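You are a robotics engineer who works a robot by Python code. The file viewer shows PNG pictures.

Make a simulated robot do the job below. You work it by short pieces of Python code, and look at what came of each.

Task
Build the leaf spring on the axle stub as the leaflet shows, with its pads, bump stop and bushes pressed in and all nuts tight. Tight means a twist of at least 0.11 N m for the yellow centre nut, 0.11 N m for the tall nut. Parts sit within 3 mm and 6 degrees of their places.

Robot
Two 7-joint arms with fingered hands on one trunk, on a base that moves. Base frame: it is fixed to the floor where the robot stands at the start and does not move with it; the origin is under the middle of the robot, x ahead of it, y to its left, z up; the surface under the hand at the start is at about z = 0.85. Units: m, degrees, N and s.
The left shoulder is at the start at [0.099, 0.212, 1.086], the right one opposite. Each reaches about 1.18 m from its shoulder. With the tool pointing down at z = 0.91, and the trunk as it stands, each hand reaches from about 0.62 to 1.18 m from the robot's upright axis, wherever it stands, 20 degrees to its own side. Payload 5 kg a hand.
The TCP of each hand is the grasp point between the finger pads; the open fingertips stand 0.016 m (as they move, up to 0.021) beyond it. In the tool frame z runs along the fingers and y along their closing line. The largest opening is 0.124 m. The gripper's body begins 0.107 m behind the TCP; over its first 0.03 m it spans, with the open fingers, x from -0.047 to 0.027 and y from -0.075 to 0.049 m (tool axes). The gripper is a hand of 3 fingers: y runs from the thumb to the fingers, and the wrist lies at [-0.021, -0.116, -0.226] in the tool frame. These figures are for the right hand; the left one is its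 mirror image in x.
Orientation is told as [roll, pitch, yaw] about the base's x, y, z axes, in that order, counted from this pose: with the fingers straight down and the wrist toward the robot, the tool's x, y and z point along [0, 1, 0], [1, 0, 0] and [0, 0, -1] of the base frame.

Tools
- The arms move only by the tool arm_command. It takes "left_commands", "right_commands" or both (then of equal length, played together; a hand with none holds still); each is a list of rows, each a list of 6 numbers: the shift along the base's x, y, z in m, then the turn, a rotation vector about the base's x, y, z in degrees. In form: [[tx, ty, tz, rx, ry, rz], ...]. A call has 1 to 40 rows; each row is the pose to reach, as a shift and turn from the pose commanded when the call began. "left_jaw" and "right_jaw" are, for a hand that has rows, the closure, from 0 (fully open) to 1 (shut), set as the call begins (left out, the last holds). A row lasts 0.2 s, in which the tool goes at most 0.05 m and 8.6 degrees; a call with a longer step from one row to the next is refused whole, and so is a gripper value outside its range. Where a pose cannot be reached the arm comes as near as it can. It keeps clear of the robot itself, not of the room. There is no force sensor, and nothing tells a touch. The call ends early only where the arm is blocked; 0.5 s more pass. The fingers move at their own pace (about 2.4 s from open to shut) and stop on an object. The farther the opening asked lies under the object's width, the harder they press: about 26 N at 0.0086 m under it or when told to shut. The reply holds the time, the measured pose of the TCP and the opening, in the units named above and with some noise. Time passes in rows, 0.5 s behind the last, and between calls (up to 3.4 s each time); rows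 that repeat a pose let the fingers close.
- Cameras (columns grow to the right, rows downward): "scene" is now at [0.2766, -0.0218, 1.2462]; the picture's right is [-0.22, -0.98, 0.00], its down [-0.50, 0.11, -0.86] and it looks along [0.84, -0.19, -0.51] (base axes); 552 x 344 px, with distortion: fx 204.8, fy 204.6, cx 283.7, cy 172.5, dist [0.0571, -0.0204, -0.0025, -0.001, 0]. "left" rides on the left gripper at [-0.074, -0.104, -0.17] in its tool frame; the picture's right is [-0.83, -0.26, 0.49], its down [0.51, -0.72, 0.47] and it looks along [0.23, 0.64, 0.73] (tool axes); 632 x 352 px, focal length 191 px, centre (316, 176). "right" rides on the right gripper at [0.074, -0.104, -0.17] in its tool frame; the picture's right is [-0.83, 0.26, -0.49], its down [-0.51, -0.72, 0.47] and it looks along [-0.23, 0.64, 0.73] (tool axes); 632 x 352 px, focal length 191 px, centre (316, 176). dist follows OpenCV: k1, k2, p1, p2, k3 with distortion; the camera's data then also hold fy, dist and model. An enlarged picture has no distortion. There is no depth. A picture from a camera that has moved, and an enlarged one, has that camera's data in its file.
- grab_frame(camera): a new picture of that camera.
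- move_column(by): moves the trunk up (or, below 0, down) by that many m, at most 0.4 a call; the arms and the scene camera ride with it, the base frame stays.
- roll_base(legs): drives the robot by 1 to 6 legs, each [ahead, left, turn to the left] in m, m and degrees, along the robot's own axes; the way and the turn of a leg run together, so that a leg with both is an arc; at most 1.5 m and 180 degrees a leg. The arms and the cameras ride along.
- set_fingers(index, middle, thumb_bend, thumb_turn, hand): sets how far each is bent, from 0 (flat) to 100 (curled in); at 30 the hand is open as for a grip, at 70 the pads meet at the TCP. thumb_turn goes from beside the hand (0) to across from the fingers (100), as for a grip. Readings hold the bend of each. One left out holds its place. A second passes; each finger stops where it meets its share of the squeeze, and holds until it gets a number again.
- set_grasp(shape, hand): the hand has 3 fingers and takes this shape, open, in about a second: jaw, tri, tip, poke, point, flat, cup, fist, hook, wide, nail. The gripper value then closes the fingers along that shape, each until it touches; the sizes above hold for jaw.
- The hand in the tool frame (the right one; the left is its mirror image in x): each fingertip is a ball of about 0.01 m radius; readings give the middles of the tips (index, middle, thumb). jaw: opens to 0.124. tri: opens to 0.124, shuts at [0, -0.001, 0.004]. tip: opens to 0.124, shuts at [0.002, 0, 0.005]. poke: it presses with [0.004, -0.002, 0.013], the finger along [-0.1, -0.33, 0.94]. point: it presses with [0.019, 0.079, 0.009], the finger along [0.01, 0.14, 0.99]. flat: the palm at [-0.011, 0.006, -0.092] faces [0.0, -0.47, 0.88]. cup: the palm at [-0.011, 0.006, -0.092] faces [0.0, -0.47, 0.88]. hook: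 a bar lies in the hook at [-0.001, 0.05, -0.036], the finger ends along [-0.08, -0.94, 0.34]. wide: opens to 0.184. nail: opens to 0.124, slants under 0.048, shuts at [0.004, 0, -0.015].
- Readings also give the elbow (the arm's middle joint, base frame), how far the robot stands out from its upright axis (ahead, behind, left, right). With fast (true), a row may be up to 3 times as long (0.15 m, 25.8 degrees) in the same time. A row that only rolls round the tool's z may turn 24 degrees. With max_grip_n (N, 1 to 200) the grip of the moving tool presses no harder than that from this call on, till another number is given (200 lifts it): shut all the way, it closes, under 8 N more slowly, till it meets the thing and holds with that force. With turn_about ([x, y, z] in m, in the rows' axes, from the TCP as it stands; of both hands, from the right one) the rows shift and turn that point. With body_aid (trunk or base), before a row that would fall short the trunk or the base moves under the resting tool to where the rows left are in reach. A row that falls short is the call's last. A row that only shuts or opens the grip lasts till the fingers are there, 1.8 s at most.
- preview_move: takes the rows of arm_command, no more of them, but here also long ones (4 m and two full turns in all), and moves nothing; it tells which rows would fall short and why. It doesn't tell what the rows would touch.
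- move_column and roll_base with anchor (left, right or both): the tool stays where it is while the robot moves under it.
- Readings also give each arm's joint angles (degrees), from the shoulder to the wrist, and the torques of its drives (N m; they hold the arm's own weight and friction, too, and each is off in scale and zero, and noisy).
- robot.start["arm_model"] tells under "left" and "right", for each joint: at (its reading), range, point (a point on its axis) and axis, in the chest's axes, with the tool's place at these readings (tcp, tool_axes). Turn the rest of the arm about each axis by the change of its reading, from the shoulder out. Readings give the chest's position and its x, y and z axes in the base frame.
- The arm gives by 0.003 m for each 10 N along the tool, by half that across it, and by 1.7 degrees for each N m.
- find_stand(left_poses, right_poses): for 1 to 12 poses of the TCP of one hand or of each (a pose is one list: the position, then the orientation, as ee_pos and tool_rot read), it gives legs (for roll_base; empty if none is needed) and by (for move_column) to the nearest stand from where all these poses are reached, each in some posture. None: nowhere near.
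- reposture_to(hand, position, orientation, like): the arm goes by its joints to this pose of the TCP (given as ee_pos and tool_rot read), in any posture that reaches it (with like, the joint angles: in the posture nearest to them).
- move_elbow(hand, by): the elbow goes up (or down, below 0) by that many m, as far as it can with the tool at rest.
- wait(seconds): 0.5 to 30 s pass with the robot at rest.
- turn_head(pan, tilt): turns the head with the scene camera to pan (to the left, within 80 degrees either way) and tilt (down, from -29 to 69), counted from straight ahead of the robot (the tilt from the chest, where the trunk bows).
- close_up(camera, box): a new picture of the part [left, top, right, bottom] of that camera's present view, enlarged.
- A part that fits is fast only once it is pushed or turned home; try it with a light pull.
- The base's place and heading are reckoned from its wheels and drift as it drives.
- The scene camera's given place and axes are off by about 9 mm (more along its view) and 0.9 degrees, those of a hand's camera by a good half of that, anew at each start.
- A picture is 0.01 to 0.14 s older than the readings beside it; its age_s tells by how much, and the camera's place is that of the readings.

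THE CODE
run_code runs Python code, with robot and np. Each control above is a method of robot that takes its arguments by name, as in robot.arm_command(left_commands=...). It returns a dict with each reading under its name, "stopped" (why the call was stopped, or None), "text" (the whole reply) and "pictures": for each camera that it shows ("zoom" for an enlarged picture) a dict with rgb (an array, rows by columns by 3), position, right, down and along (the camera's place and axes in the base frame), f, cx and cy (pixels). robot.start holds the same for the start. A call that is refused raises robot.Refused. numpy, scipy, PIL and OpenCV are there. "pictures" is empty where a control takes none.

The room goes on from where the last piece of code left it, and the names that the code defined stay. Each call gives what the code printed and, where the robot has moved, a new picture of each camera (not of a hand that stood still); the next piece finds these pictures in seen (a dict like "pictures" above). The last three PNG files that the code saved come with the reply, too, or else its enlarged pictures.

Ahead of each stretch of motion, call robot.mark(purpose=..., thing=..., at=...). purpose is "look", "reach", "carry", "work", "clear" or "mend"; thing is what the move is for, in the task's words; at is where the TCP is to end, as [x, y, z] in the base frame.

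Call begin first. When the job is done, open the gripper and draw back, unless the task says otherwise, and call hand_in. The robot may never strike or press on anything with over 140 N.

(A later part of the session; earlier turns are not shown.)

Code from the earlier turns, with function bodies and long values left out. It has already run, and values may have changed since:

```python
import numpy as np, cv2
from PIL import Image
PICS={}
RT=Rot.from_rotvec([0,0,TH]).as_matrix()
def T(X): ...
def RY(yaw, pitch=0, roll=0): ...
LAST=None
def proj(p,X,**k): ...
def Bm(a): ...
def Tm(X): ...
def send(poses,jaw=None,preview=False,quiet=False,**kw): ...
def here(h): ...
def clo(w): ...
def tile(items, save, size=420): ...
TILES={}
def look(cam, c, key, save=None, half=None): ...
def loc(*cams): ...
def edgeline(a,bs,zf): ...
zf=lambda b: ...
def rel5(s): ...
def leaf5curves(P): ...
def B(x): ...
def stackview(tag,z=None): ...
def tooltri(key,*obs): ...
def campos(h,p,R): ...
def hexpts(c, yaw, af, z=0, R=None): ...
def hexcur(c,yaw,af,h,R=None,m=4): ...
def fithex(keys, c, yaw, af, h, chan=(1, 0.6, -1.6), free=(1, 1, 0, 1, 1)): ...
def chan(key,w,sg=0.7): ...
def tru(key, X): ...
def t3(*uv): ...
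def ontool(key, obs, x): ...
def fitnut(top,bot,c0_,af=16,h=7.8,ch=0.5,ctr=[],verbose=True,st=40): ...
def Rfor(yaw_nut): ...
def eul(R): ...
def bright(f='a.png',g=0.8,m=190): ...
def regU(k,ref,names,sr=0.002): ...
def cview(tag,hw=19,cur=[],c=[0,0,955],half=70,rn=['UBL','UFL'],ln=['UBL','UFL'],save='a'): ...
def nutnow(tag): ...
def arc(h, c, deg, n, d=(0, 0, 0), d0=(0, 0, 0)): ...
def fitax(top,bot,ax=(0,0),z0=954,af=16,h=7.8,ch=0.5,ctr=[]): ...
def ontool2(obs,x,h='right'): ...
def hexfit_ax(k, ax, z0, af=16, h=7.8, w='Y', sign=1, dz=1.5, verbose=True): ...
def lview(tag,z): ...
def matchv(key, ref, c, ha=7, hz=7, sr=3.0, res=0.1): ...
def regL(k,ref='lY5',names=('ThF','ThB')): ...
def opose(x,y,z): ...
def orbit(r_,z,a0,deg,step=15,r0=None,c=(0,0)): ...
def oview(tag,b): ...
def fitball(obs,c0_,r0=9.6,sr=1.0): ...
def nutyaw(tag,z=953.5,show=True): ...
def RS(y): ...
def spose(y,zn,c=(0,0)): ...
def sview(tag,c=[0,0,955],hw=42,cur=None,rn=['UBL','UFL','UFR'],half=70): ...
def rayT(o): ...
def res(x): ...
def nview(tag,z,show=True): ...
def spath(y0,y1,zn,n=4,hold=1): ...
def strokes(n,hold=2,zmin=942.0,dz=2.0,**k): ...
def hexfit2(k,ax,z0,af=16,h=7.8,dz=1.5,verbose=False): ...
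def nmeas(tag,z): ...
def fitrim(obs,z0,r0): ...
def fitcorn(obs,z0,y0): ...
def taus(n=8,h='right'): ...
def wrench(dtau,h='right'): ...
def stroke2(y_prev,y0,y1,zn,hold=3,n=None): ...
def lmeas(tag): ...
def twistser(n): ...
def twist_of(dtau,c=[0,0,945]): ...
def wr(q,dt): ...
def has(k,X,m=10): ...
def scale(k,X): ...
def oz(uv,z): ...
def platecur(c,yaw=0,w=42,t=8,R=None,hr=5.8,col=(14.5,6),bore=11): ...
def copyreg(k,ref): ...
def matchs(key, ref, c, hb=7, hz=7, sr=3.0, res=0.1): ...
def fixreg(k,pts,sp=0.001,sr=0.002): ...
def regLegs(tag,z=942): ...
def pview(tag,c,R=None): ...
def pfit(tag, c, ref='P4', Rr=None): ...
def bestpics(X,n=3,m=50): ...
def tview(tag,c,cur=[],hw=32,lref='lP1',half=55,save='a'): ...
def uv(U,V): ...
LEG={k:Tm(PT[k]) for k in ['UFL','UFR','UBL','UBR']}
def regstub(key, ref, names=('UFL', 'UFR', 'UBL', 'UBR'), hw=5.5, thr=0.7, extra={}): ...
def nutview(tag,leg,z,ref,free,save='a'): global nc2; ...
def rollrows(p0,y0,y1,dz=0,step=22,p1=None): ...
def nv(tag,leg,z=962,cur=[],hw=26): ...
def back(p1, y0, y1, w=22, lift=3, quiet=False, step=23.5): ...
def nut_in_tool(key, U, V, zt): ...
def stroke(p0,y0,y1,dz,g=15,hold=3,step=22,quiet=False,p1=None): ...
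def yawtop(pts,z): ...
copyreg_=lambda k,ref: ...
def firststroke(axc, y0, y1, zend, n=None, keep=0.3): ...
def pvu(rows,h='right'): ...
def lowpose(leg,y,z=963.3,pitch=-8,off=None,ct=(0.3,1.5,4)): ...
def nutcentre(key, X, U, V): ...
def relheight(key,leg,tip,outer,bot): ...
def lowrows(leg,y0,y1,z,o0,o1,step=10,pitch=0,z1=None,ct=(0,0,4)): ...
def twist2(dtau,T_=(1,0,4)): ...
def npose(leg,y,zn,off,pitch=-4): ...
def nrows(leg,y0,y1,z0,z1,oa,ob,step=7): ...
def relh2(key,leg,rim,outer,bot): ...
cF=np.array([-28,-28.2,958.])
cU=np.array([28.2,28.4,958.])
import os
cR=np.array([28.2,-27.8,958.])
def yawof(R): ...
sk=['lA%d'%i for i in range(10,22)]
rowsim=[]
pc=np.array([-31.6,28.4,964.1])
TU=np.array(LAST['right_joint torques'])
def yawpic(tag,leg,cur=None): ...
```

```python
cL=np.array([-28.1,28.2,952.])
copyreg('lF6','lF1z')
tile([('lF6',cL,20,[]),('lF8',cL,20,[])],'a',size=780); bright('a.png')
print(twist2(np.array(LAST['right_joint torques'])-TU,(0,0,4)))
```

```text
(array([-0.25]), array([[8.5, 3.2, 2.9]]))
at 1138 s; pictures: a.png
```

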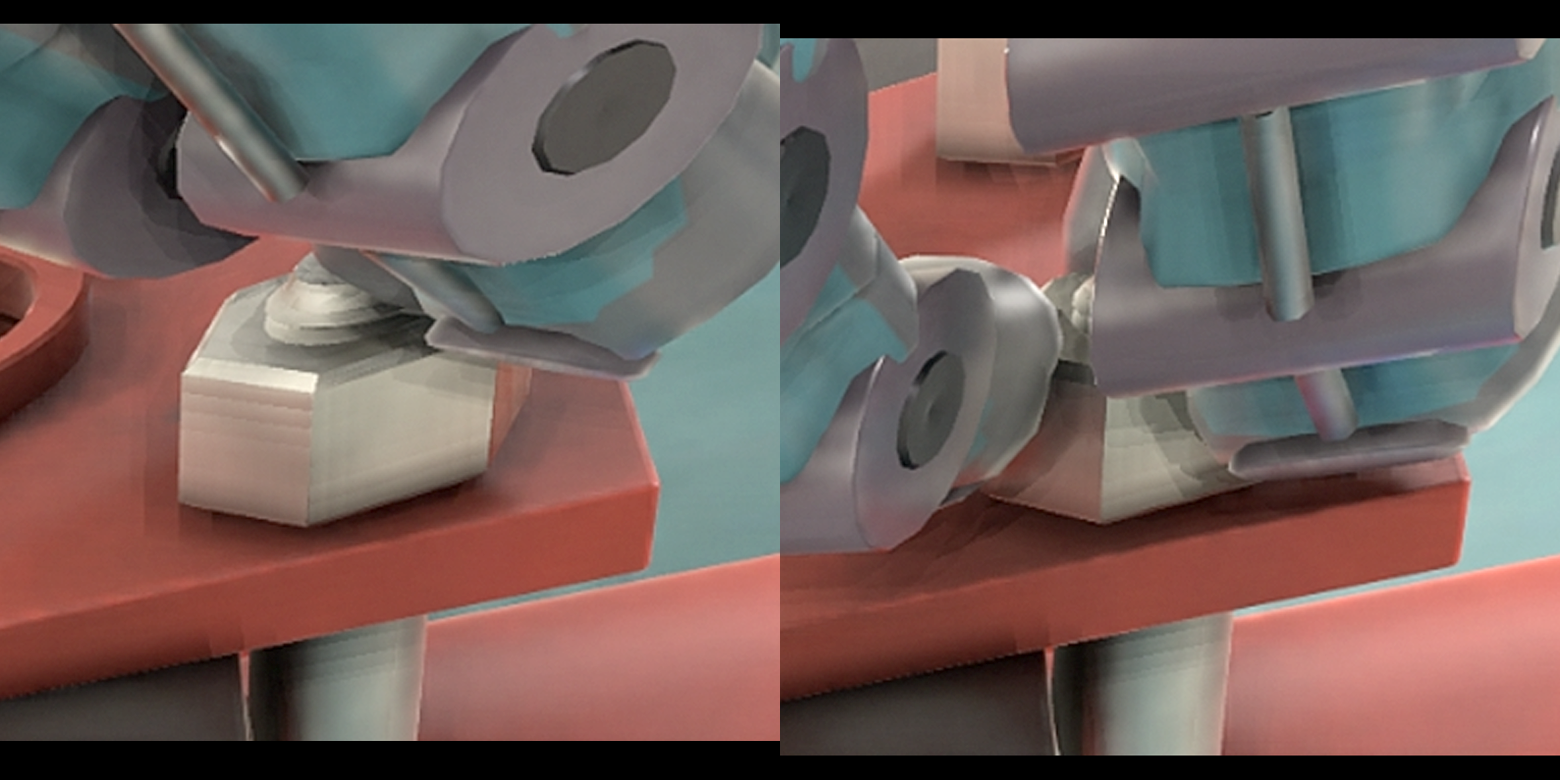

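```python
send({'right':rollrows(pc,62,48,step=7)})
TL=np.array(LAST['right_joint torques'])
look('left',cL,'lF9',half=24); copyreg('lF9','lF1z'); look('scene',cL,'sF9',half=14); loc('scene')
tile([('lF9',cL,20,[]),('sF9',cL,20,[])],'a',size=780); bright('a.png')
```

```text
clock 1139.3 stopped None
right T [-34.9  26.9 965.1] rpy [ 0.4 -0.2 47.9] w 0.0021 tri bend [71.0, 69.0, 70.0, 100.0] 
   tips [[0.0121, 0.0036, 0.0032], [-0.013, 0.0139, 0.0036], [-0.0037, -0.0089, 0.0035]] 
   q [146.3, 40.2, -92.4, 133.9, 79.3, -61.6, 52.5] tau [29.57, -2.72, 13.69, -9.83, -2.45, 1.25, 0.01] elbow [-0.113 -0.516  1.202]
autoreg [('scene', 22)]
at 1139 s; pictures: scene, right, a.png
```

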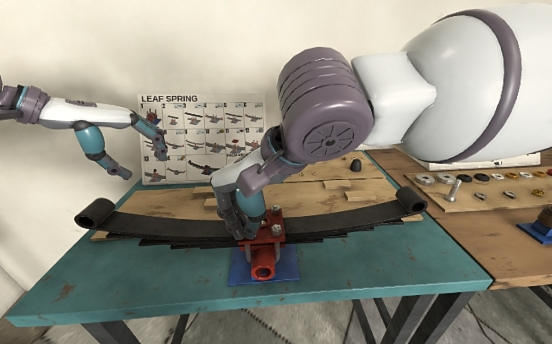

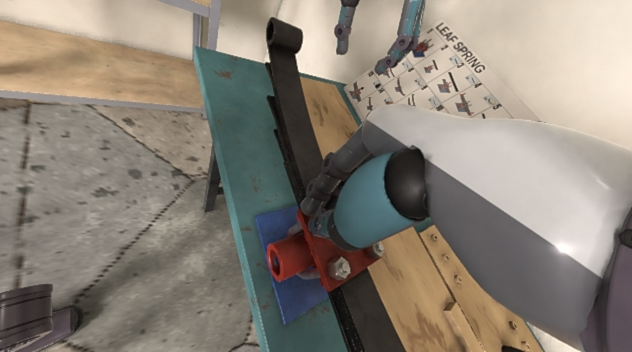

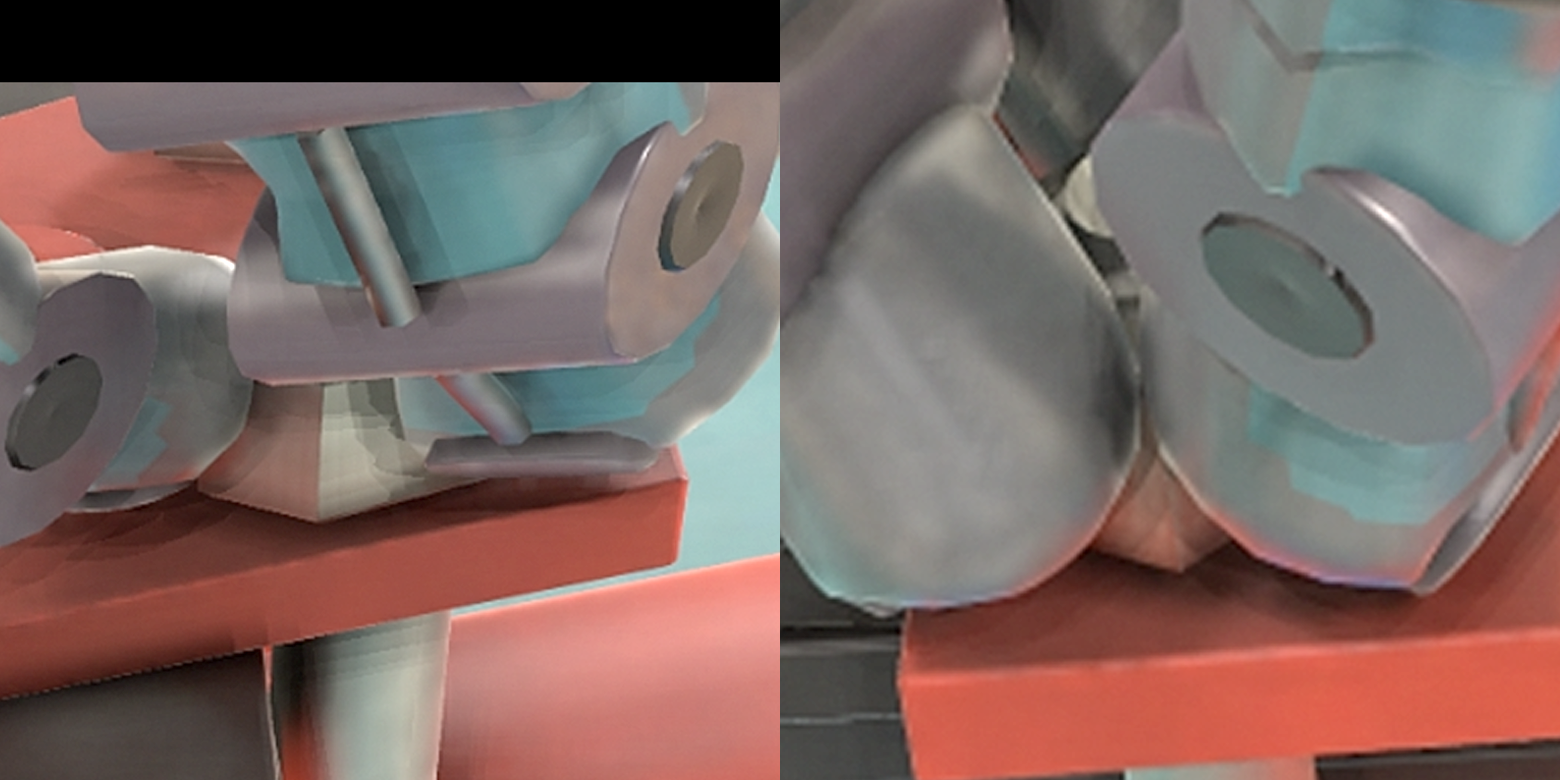

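```python
TL=np.vstack([TL,twistser(2)])
p,R=here('right')
send({'right':[(Bm(p+[0,0,z]),R) for z in (0,1,3,4)]},{'right':clo(26)})
TU=np.vstack([LAST['right_joint torques'],twistser(2)]); print(TL,TU)
print(twist2(TL-TU.mean(0),(0,0,4)))
yawpic('F10',LEG['UFL'])
```

```text
clock 1142.4 stopped None
right T [-33.4  27.8 968.3] rpy [ 0.4 -0.1 47.9] w 0.0257 tri bend [61.0, 61.0, 62.0, 100.0] 
   tips [[0.0122, 0.0236, 0.0057], [-0.0127, 0.0227, 0.0045], [0.0005, -0.0226, 0.0043]] 
   q [146.5, 40.2, -92.1, 133.5, 80.0, -61.9, 52.1] tau [29.61, -2.94, 14.69, -5.37, -0.62, 0.73, 0.16] elbow [-0.111 -0.513  1.2  ]
[[ 29.57  -2.72  13.69  -9.83  -2.45   1.25   0.01]
 [ 29.58  -3.16  14.23 -10.06  -2.42   2.09   0.38]
 [ 29.94  -4.13  14.59 -10.15  -2.77   1.87   0.3 ]] [[29.61 -2.94 14.69 -5.37 -0.62  0.73  0.16]
 [29.64 -3.   14.42 -6.16 -0.76  0.74  0.14]
 [28.46 -2.31 14.14 -6.47 -0.71  0.76  0.  ]]
(array([ 0.11, -0.12, -0.1 ]), array([[6.6, 2.7, 3. ],
       [6.4, 6. , 4.3],
       [7.9, 5.3, 4.4]]))
autoreg [('scene', 21)]
at 1143 s; pictures: scene, right, a.png
```

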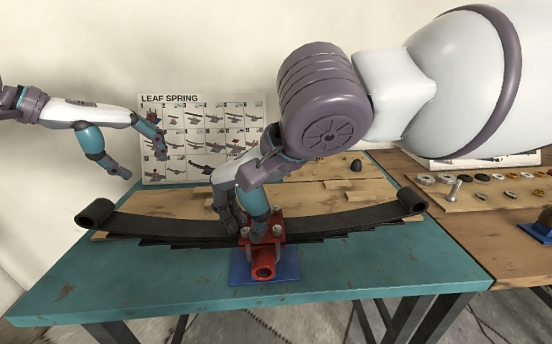

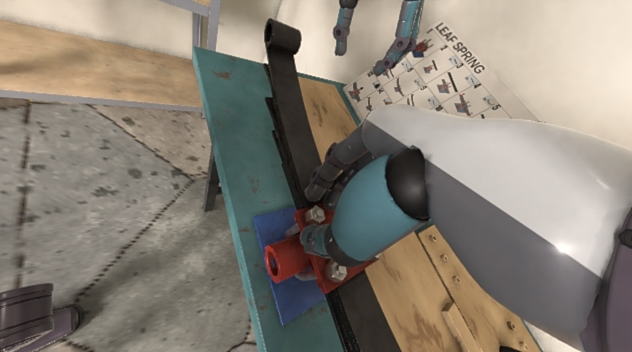

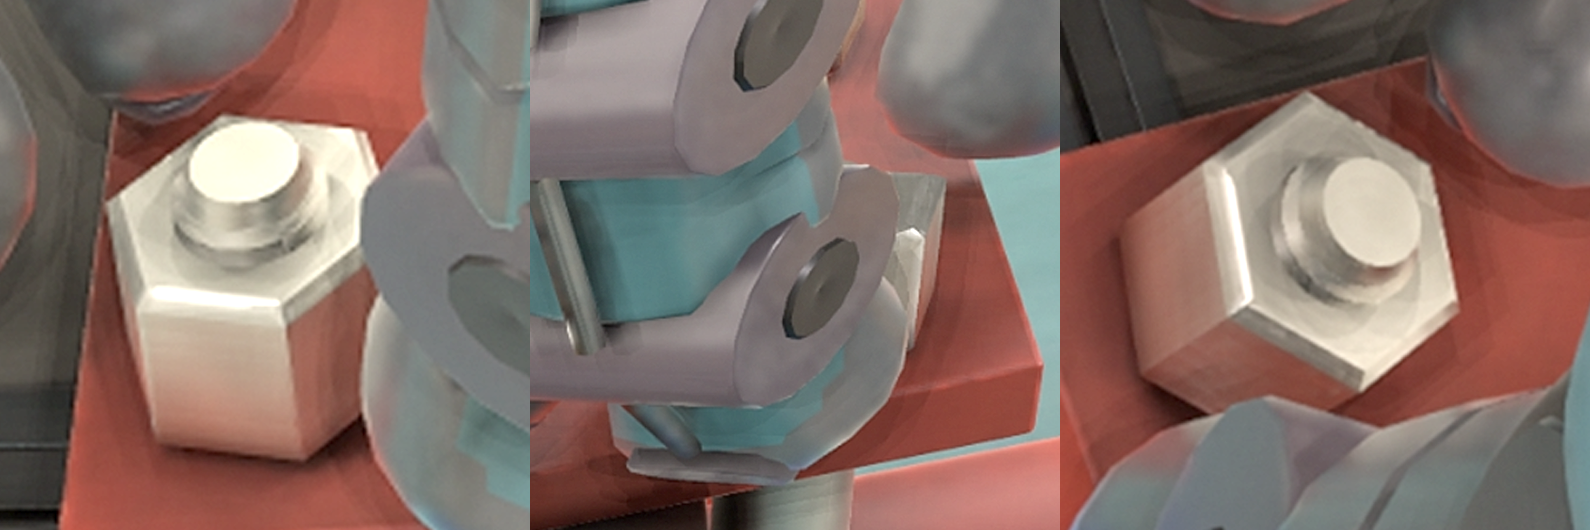

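```python
relh2('sF10',LEG['UFL'],[(188,168),(205,135),(245,123),(285,135),(300,160),(283,192),(243,204),(203,193)],[(107,206),(139,311),(287,323),(366,129),(222,115)],[(156,444),(304,460)])
relh2('rF10',LEG['UFL'],[(1322,205),(1335,170),(1365,156),(1402,178),(1421,222),(1408,255),(1380,267),(1340,248)],[(1205,165),(1307,91),(1430,166),(1460,312),(1362,391),(1229,318)],[(1122,223),(1141,376)])
```

```text
sF10 shoulder below tip 4.94 yaw 47.3 af 16.99 h 12.08 r 3.54 rms px 1.9
rF10 shoulder below tip 4.99 yaw 46.8 af 17.02 h 12.00 r 3.54 rms px 1.3
at 1143 s; pictures: none, as the robot has not moved
```

```python
c=np.array([-28.1,28.2,957.])
look('scene',c,'sF10b',half=14); loc('scene')
tile([('sF7z',c,14,[]),('sF10b',c,14,[])],'a',size=780)
im=np.array(Image.open('a.png')); 
for y in range(0,780,60): im[y,:,1]=255
Image.fromarray(im).save('a.png')
print(PICS['sF7z']['position'],PICS['sF10b']['position'])
```

```text
autoreg [('scene', 20)]
[0.3814 0.0904 1.236 ] [0.3826 0.0899 1.2314]
at 1143 s; pictures: a.png
```

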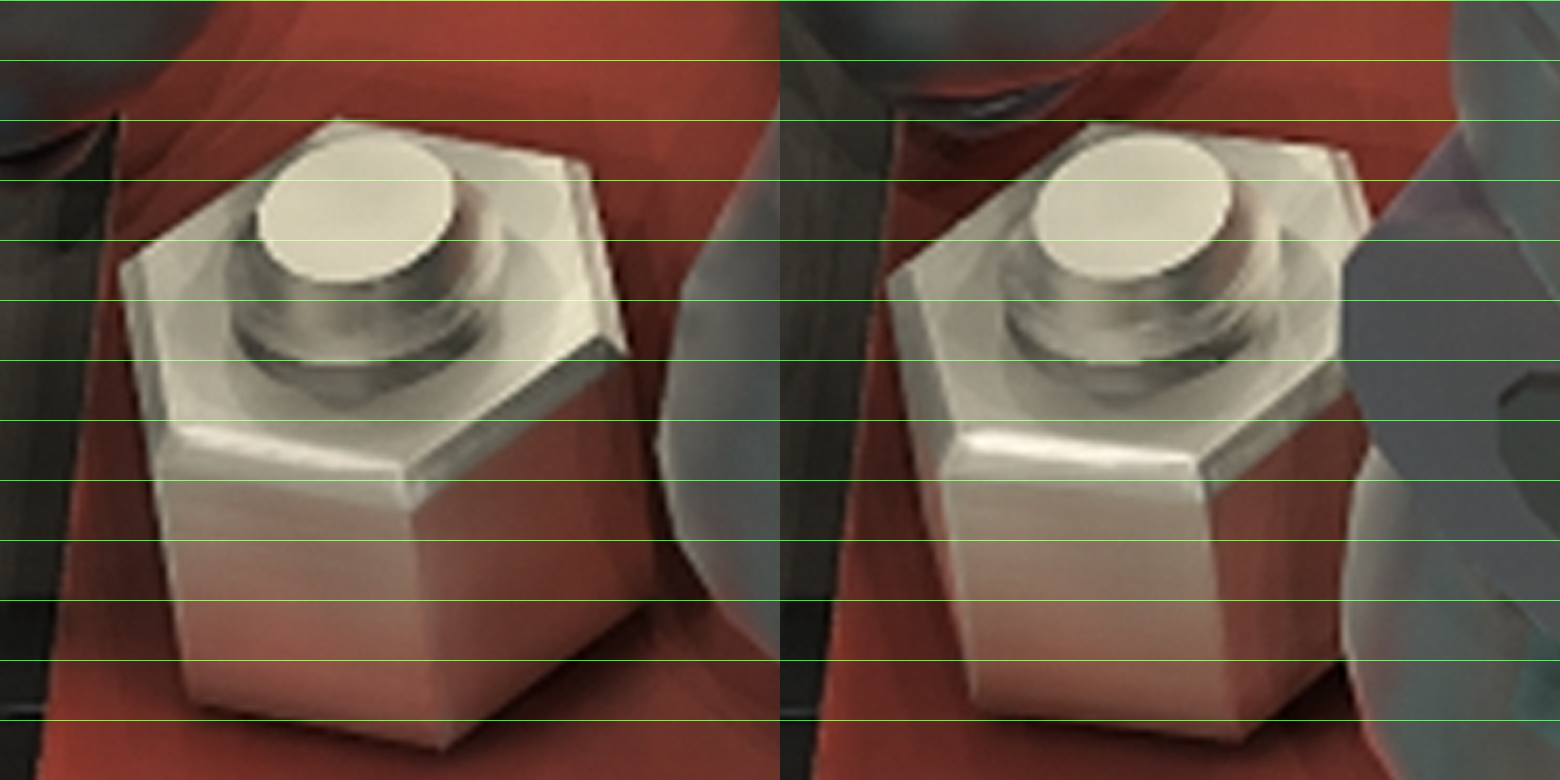

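```python
cF=np.array([-28,-28.2,957.])
sk=['sB30z','sB31','sB32','sB34z','lB30','lB31','lB32','lB34','rB30z','rB31','rB32z','rB33z']
print([k for k in sk if k not in PICS]); sk=[k if k in PICS else 'sB30z' for k in sk]
for k in ['rB30z','rB31','rB32z','rB33z']:
    t,R=PICS[k]['tcp']; print(k,PICS[k]['pose'],Tm(t).round(1),'yaw %.0f'%yawof(R))
rowsim=[]
for j in range(0,12,4):
    tile([(k,cF,19,[]) for k in sk[j:j+4]],'t',size=400); rowsim.append(np.array(Image.open('t.png')))
Image.fromarray(np.vstack(rowsim)).save('a.png'); os.remove('t.png'); bright('a.png')
```

```text
[]
rB30z right@940.3 [-29.9 -26.4 967.7] yaw 132
rB31 right@944.0 [-31.7 -25.3 953.2] yaw 132
rB32z right@947.0 [-26.7 -25.3 955.4] yaw 98
rB33z right@954.8 [-28.5 -23.1 949.5] yaw 133
at 1143 s; pictures: a.png
```

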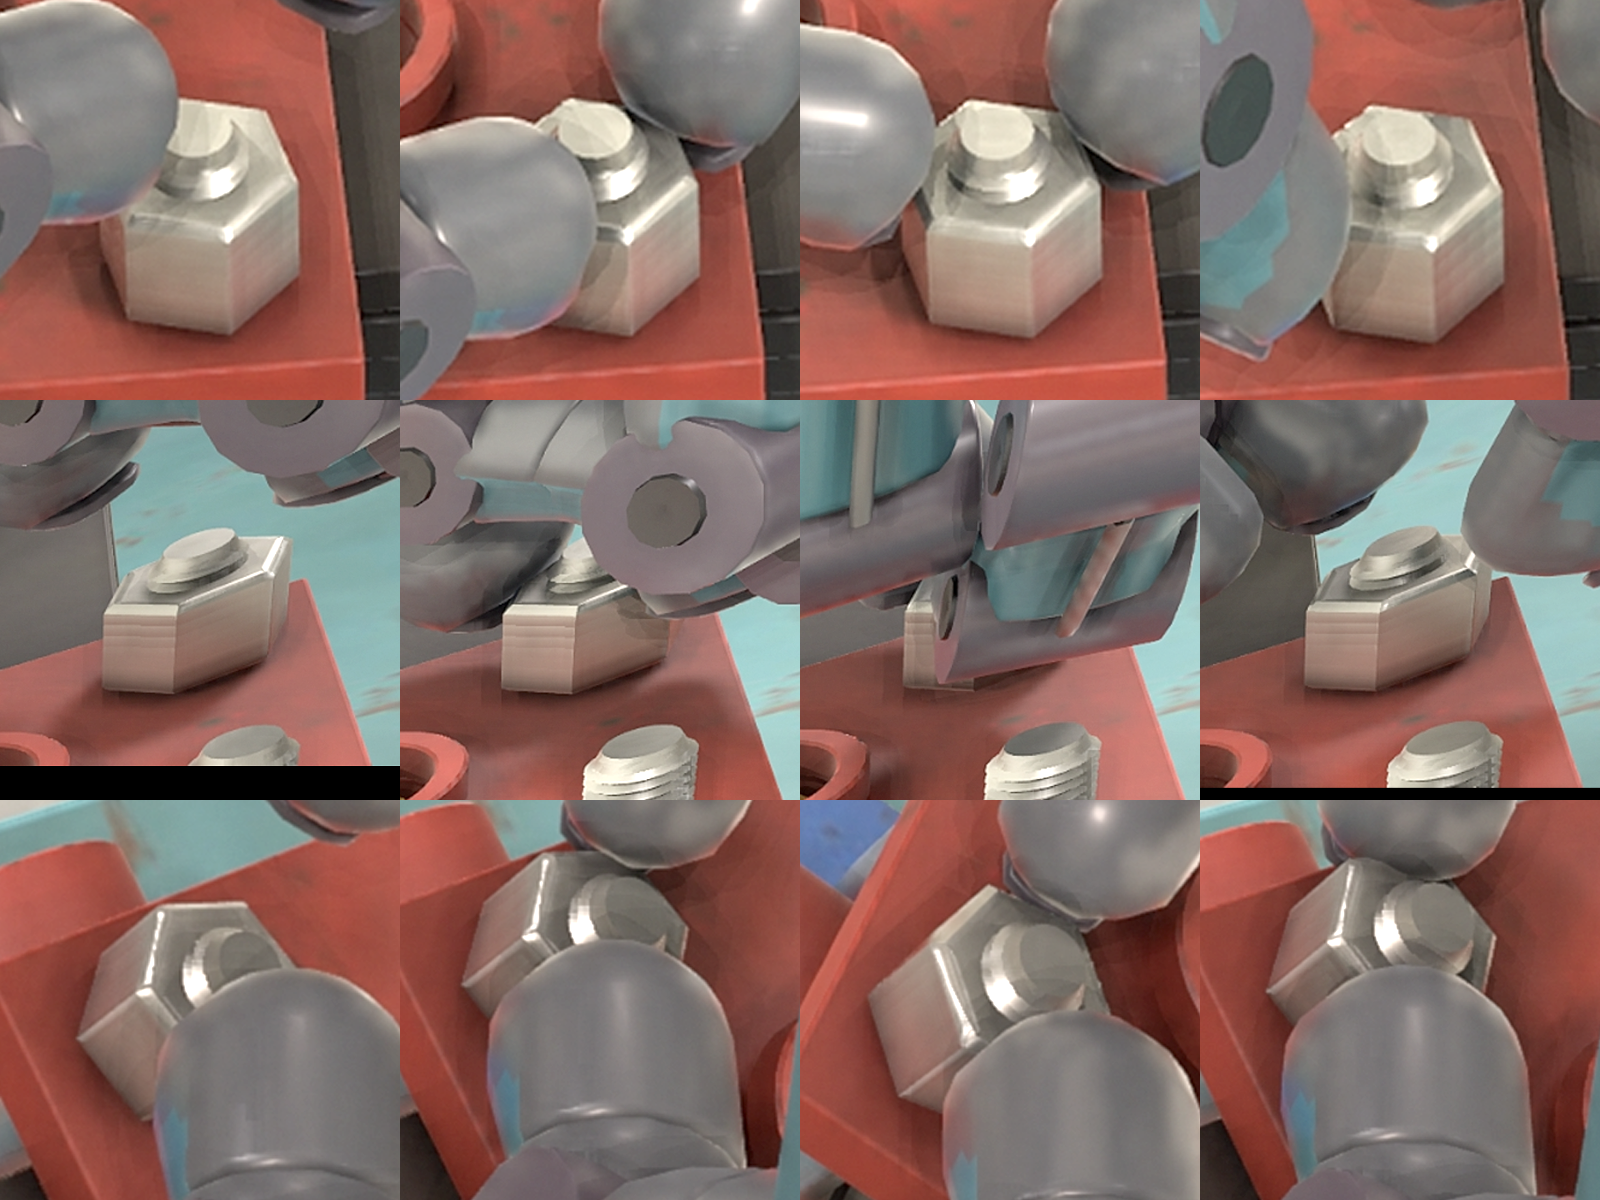

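```python
cL=np.array([-28.1,28.2,952.])
def tpx(k,X,c,hw,size=780):
    u=proj(k,Bm(c)); sc=max(np.linalg.norm(proj(k,Bm(np.array(c)+e))-u) for e in np.eye(3)); kk=size/(2*hw*sc)
    return (proj(k,np.array([Bm(x) for x in X]))-u)*kk+size/2
for y in (25,30,35,37.5,42.5,47):
    H_=hexpts([-28.1,28.2,948.5],y,17); print(y,tpx('lF9',H_[[5,0,1]],cL,20).round(0).tolist())
tile([('lF6',cL,11,[]),('lF8',cL,11,[]),('lF9',cL,11,[])],'a',size=530); bright('a.png')
```

```text
25 [[207.0, 463.0], [291.0, 507.0], [480.0, 473.0]]
30 [[207.0, 469.0], [305.0, 507.0], [494.0, 467.0]]
35 [[208.0, 474.0], [320.0, 507.0], [508.0, 461.0]]
37.5 [[209.0, 477.0], [328.0, 507.0], [515.0, 457.0]]
42.5 [[213.0, 482.0], [343.0, 505.0], [527.0, 451.0]]
47 [[217.0, 486.0], [358.0, 504.0], [537.0, 444.0]]
at 1143 s; pictures: a.png
```

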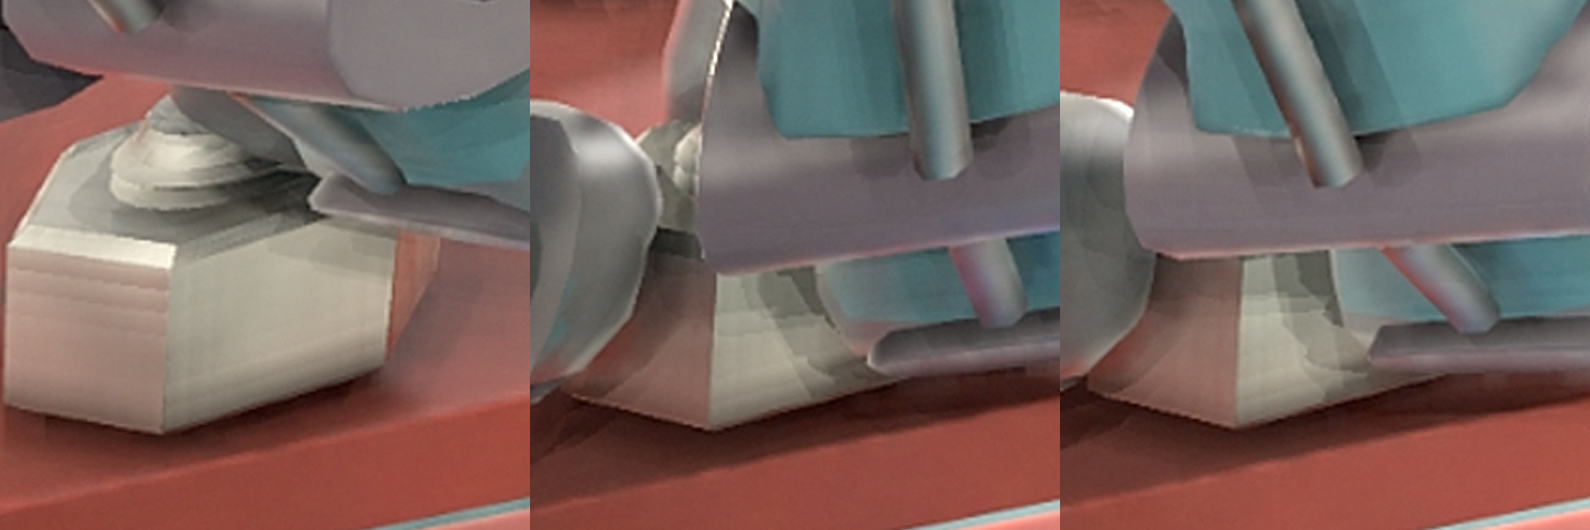

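```python
cU=np.array([28.2,28.4,956.])
sk=['sA14','sA15','sA16','sA17','sA18','sA19','sA20','sA21']
rowsim=[]
for j in range(0,8,4):
    tile([(k,cU,15,hexcur([28.2,28.4,960.8],30,17,12.3,m=1)) for k in sk[j:j+4]],'t',size=400); rowsim.append(np.array(Image.open('t.png')))
Image.fromarray(np.vstack(rowsim)).save('a.png'); os.remove('t.png'); bright('a.png')
sk=['rA14','rA15','rA16','rA17','rA18','rA19','rA20','rA21']
rowsim=[]
for j in range(0,8,4):
    tile([(k,cU,17,hexcur([28.2,28.4,960.8],30,17,12.3,m=1)) for k in sk[j:j+4]],'t',size=400); rowsim.append(np.array(Image.open('t.png')))
Image.fromarray(np.vstack(rowsim)).save('b.png'); os.remove('t.png'); bright('b.png')
```

```text
at 1143 s; pictures: a.png, b.png
```

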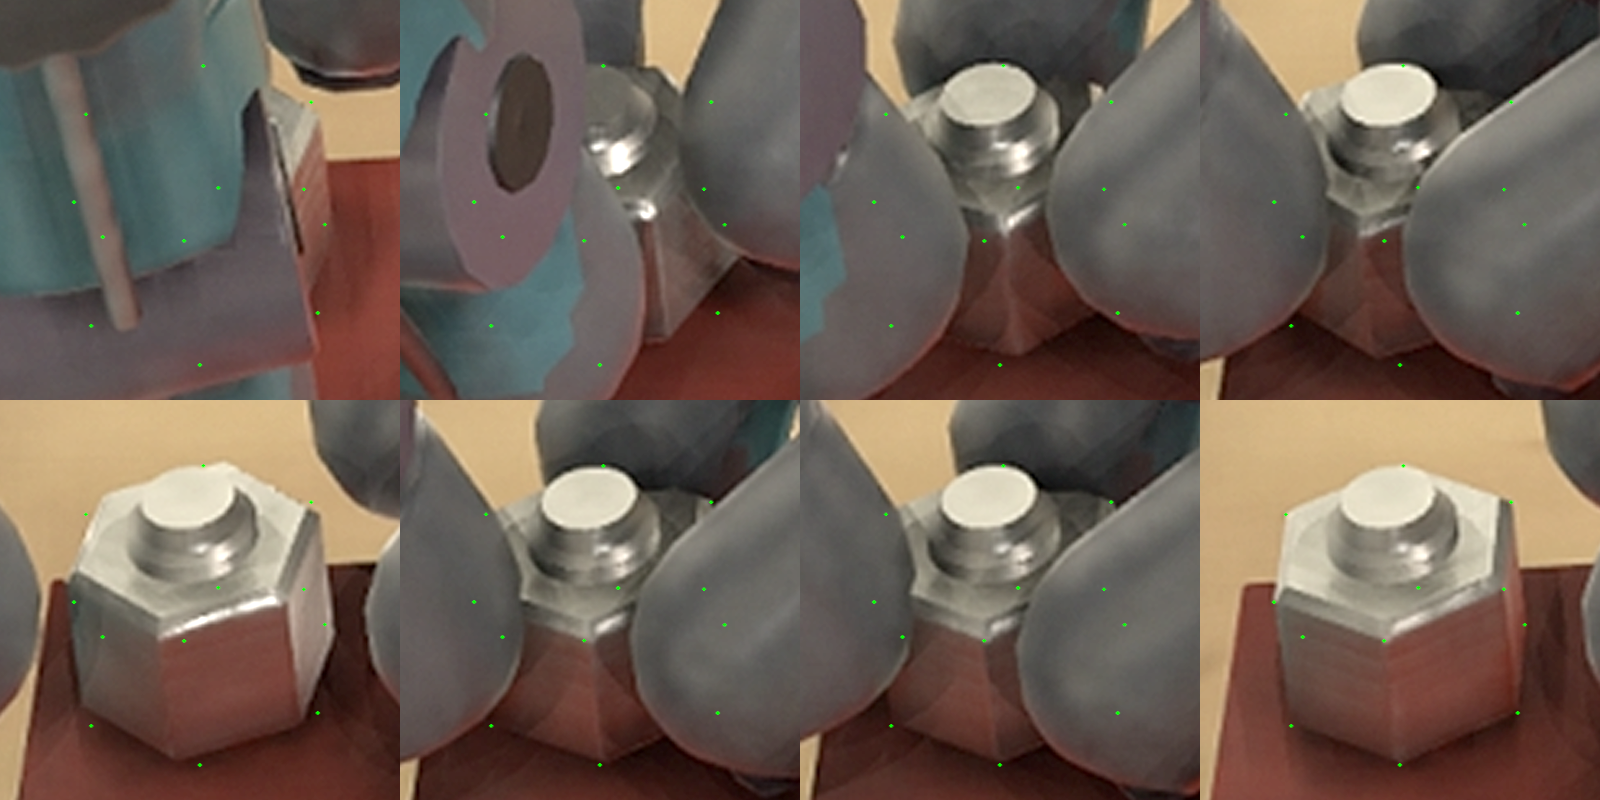

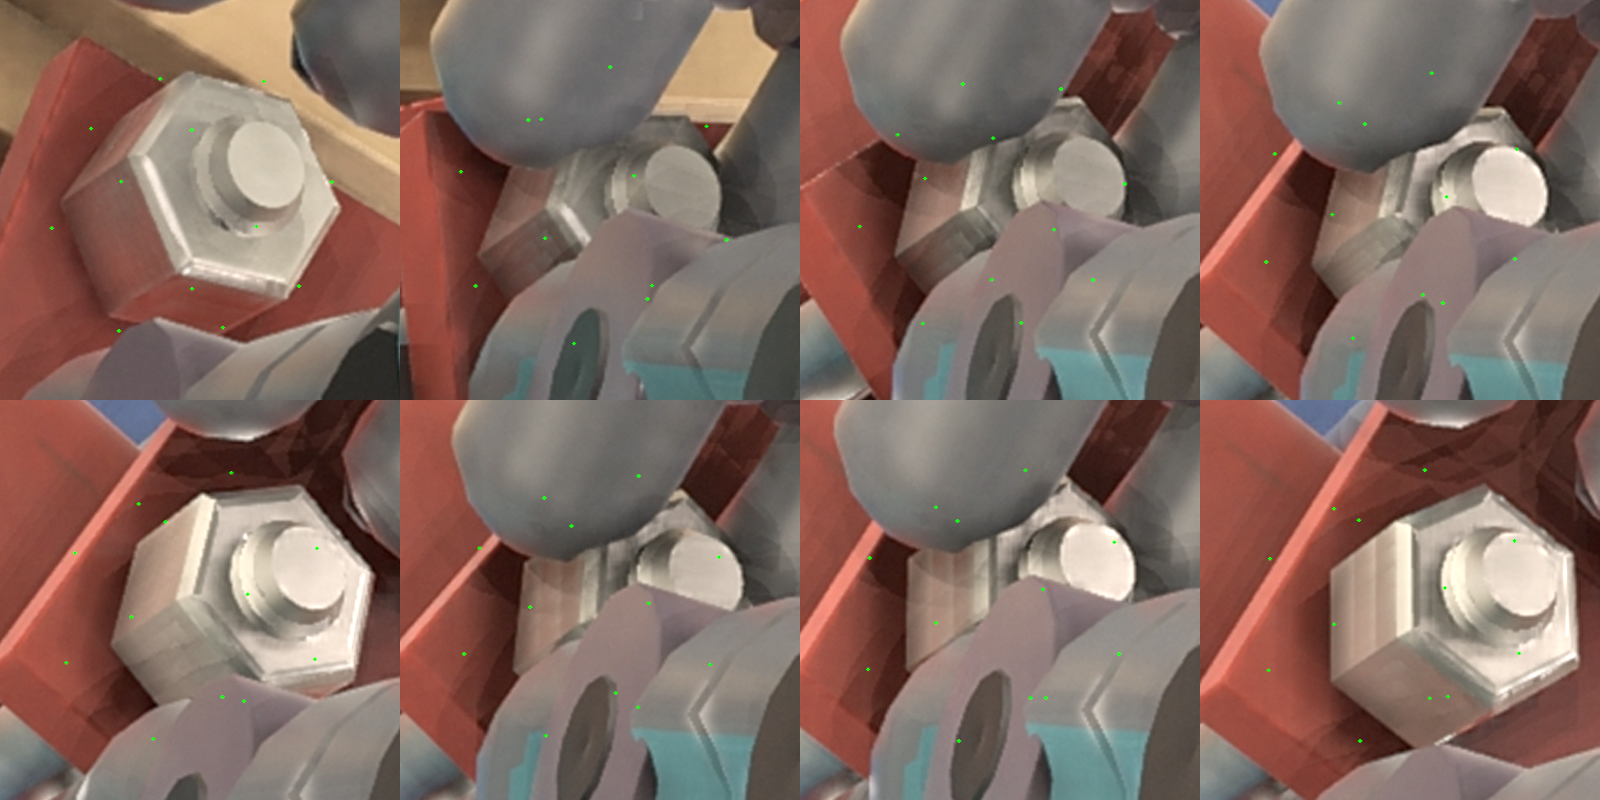

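```python
cF=np.array([-28,-28.2,956.])
sk=['sB%d'%i for i in range(9,30)]+['sB34','sB35','sB36']
rowsim=[]
for j in range(0,24,6):
    tile([(k,cF,15,hexcur([-28,-28.2,960.8],45,17,12.3,m=1)) for k in sk[j:j+6]],'t',size=266); rowsim.append(np.array(Image.open('t.png')))
Image.fromarray(np.vstack(rowsim)).save('a.png'); os.remove('t.png'); bright('a.png')
sk=['lB%d'%i for i in range(9,30)]+['lB34','lB35','lB36']
rowsim=[]
for j in range(0,24,6):
    tile([(k,cF,15,hexcur([-28,-28.2,960.8],45,17,12.3,m=1)) for k in sk[j:j+6]],'t',size=266); rowsim.append(np.array(Image.open('t.png')))
Image.fromarray(np.vstack(rowsim)).save('b.png'); os.remove('t.png'); bright('b.png')
```

```text
at 1143 s; pictures: a.png, b.png
```

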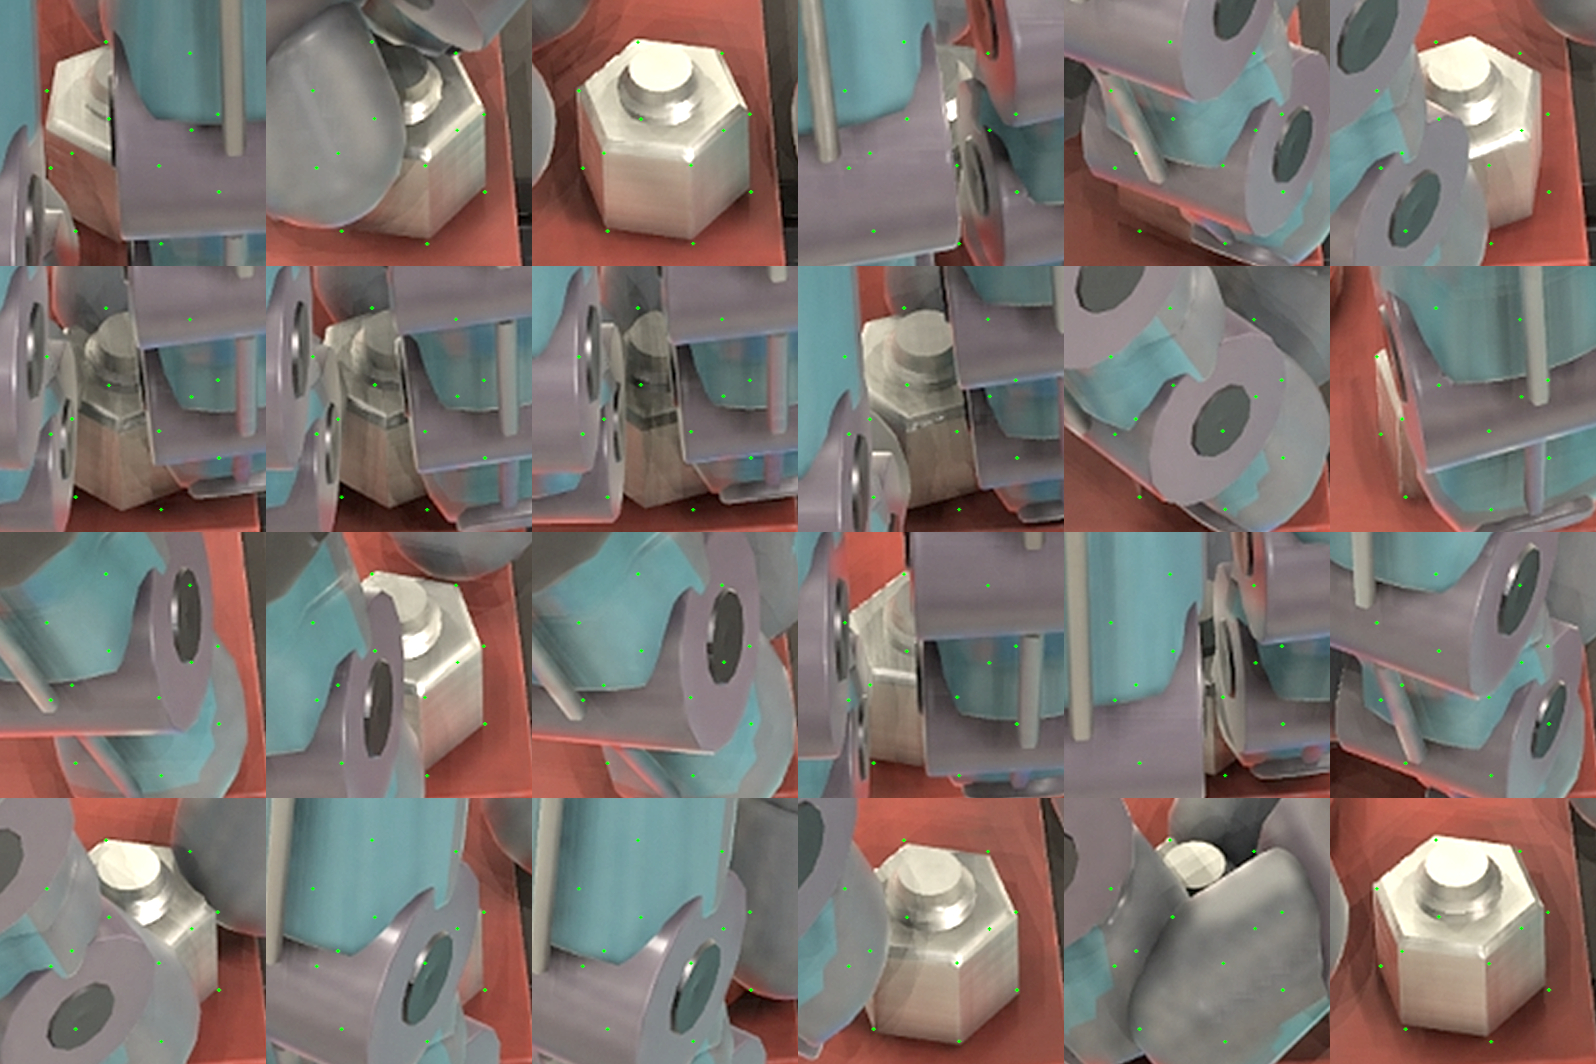

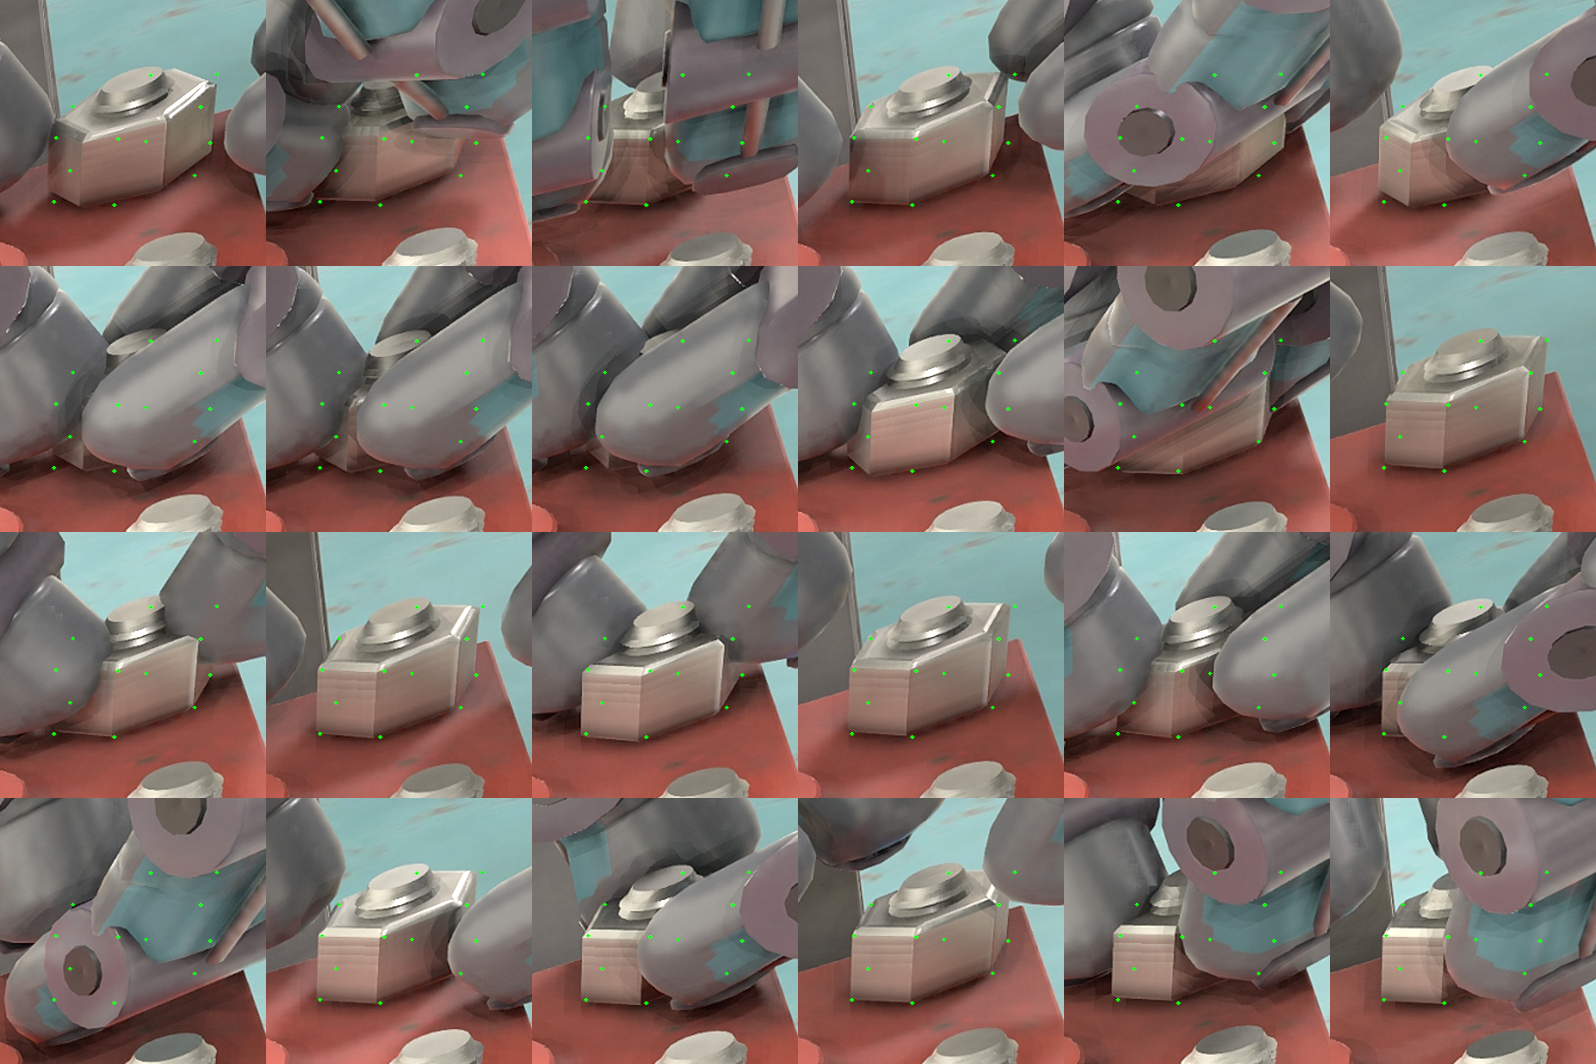

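```python
robot.mark(purpose='work',thing='tall nut',at=list(Bm([-31.3,28.3,964.6])))
pc=np.array([-32.0,28.6,965.5])
back(pc,48,137,w=23,lift=3,quiet=True)
pm=np.array([-31.6,28.5,964.8])
rows=[(Bm(pc),RY(137))]*3+rollrows(pc,137,95,step=14,p1=pm)+rollrows(pm,95,32,step=13,p1=[-31.2,28.3,964.6])
send({'right':rows},{'right':clo(3)},fast=True,max_grip_n=11)
TL=np.array(LAST['right_joint torques'])
yawpic('F11',LEG['UFL'],47)
```

```text
clock 1148.9 stopped None
right T [-33.5  29.  964.7] rpy [ 0.3  0.1 32. ] w 0.0017 tri bend [70.0, 69.0, 69.0, 100.0] 
   tips [[0.0121, 0.0097, 0.0048], [-0.0128, 0.0121, 0.0048], [-0.0012, -0.0135, 0.0038]] 
   q [150.0, 36.8, -95.3, 135.5, 74.2, -68.8, 72.9] tau [28.18, -2.28, 11.65, -6.72, -1.55, 0.07, -0.02] elbow [-0.103 -0.494  1.229]
autoreg [('scene', 18)]
at 1149 s; pictures: scene, right, a.png
```

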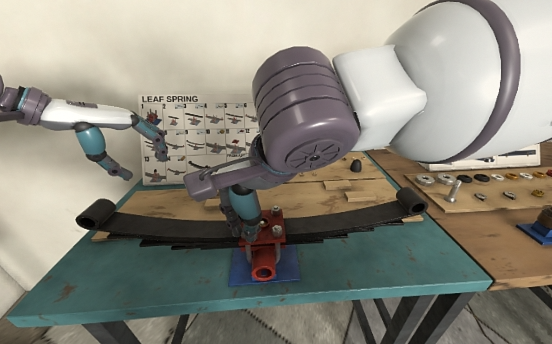

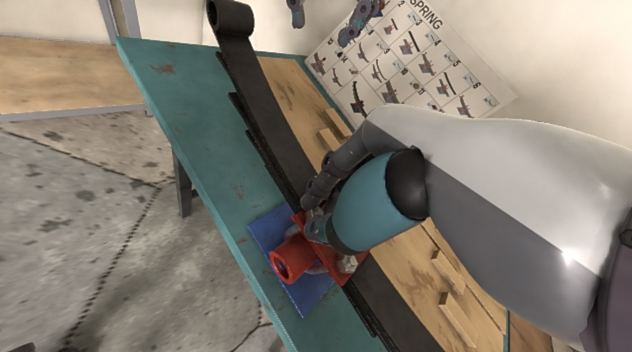

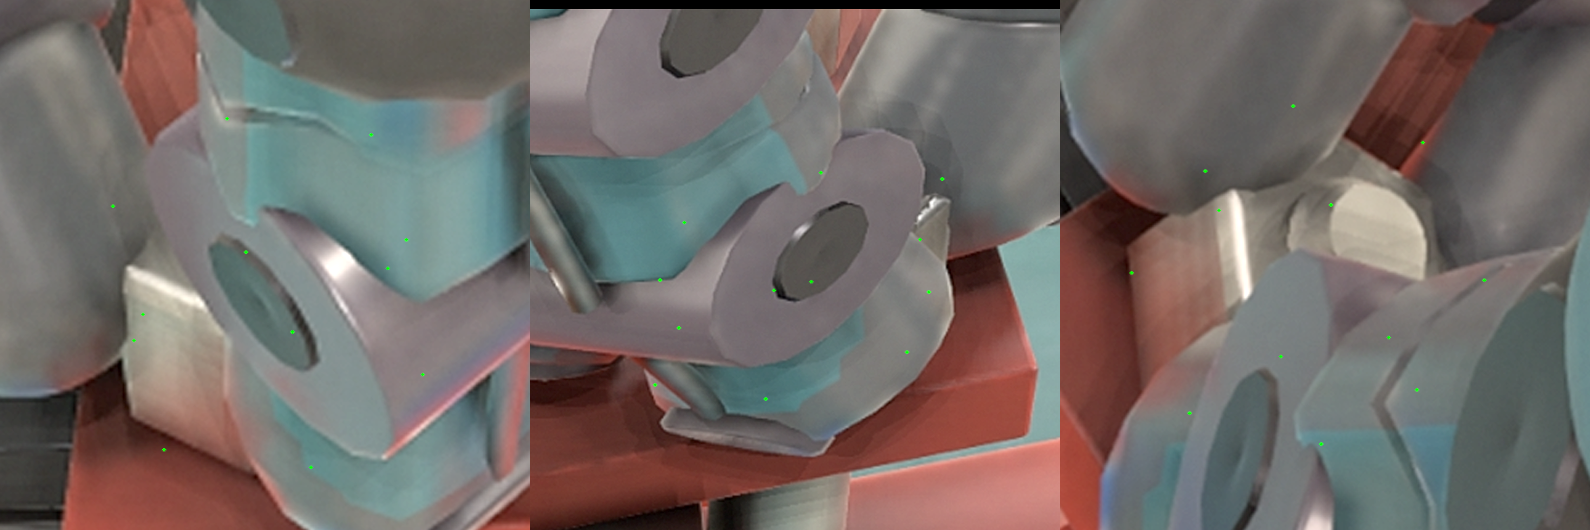

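```python
c=np.array([-28.1,28.2,957.])
look('right',[0,0,955],'rF11w',half=70)
tile([('sF11',c,17,hexcur([-28.1,28.2,960.8],30,17,12.3,m=2)),('lF11',c,17,hexcur([-28.1,28.2,960.8],30,17,12.3,m=2)),('rF11',c,17,hexcur([-28.1,28.2,960.8],30,17,12.3,m=2))],'a',size=530); bright('a.png')
relh2('rF11',LEG['UFL'],[(1329,215),(1338,190),(1365,181),(1400,195),(1422,230),(1426,260)],[(1217,194),(1345,138)],[(1127,238)])
```

```text
rF11 shoulder below tip 5.87 yaw 18.1 af 16.95 h 12.25 r 4.05 rms px 6.1
at 1149 s; pictures: a.png
```

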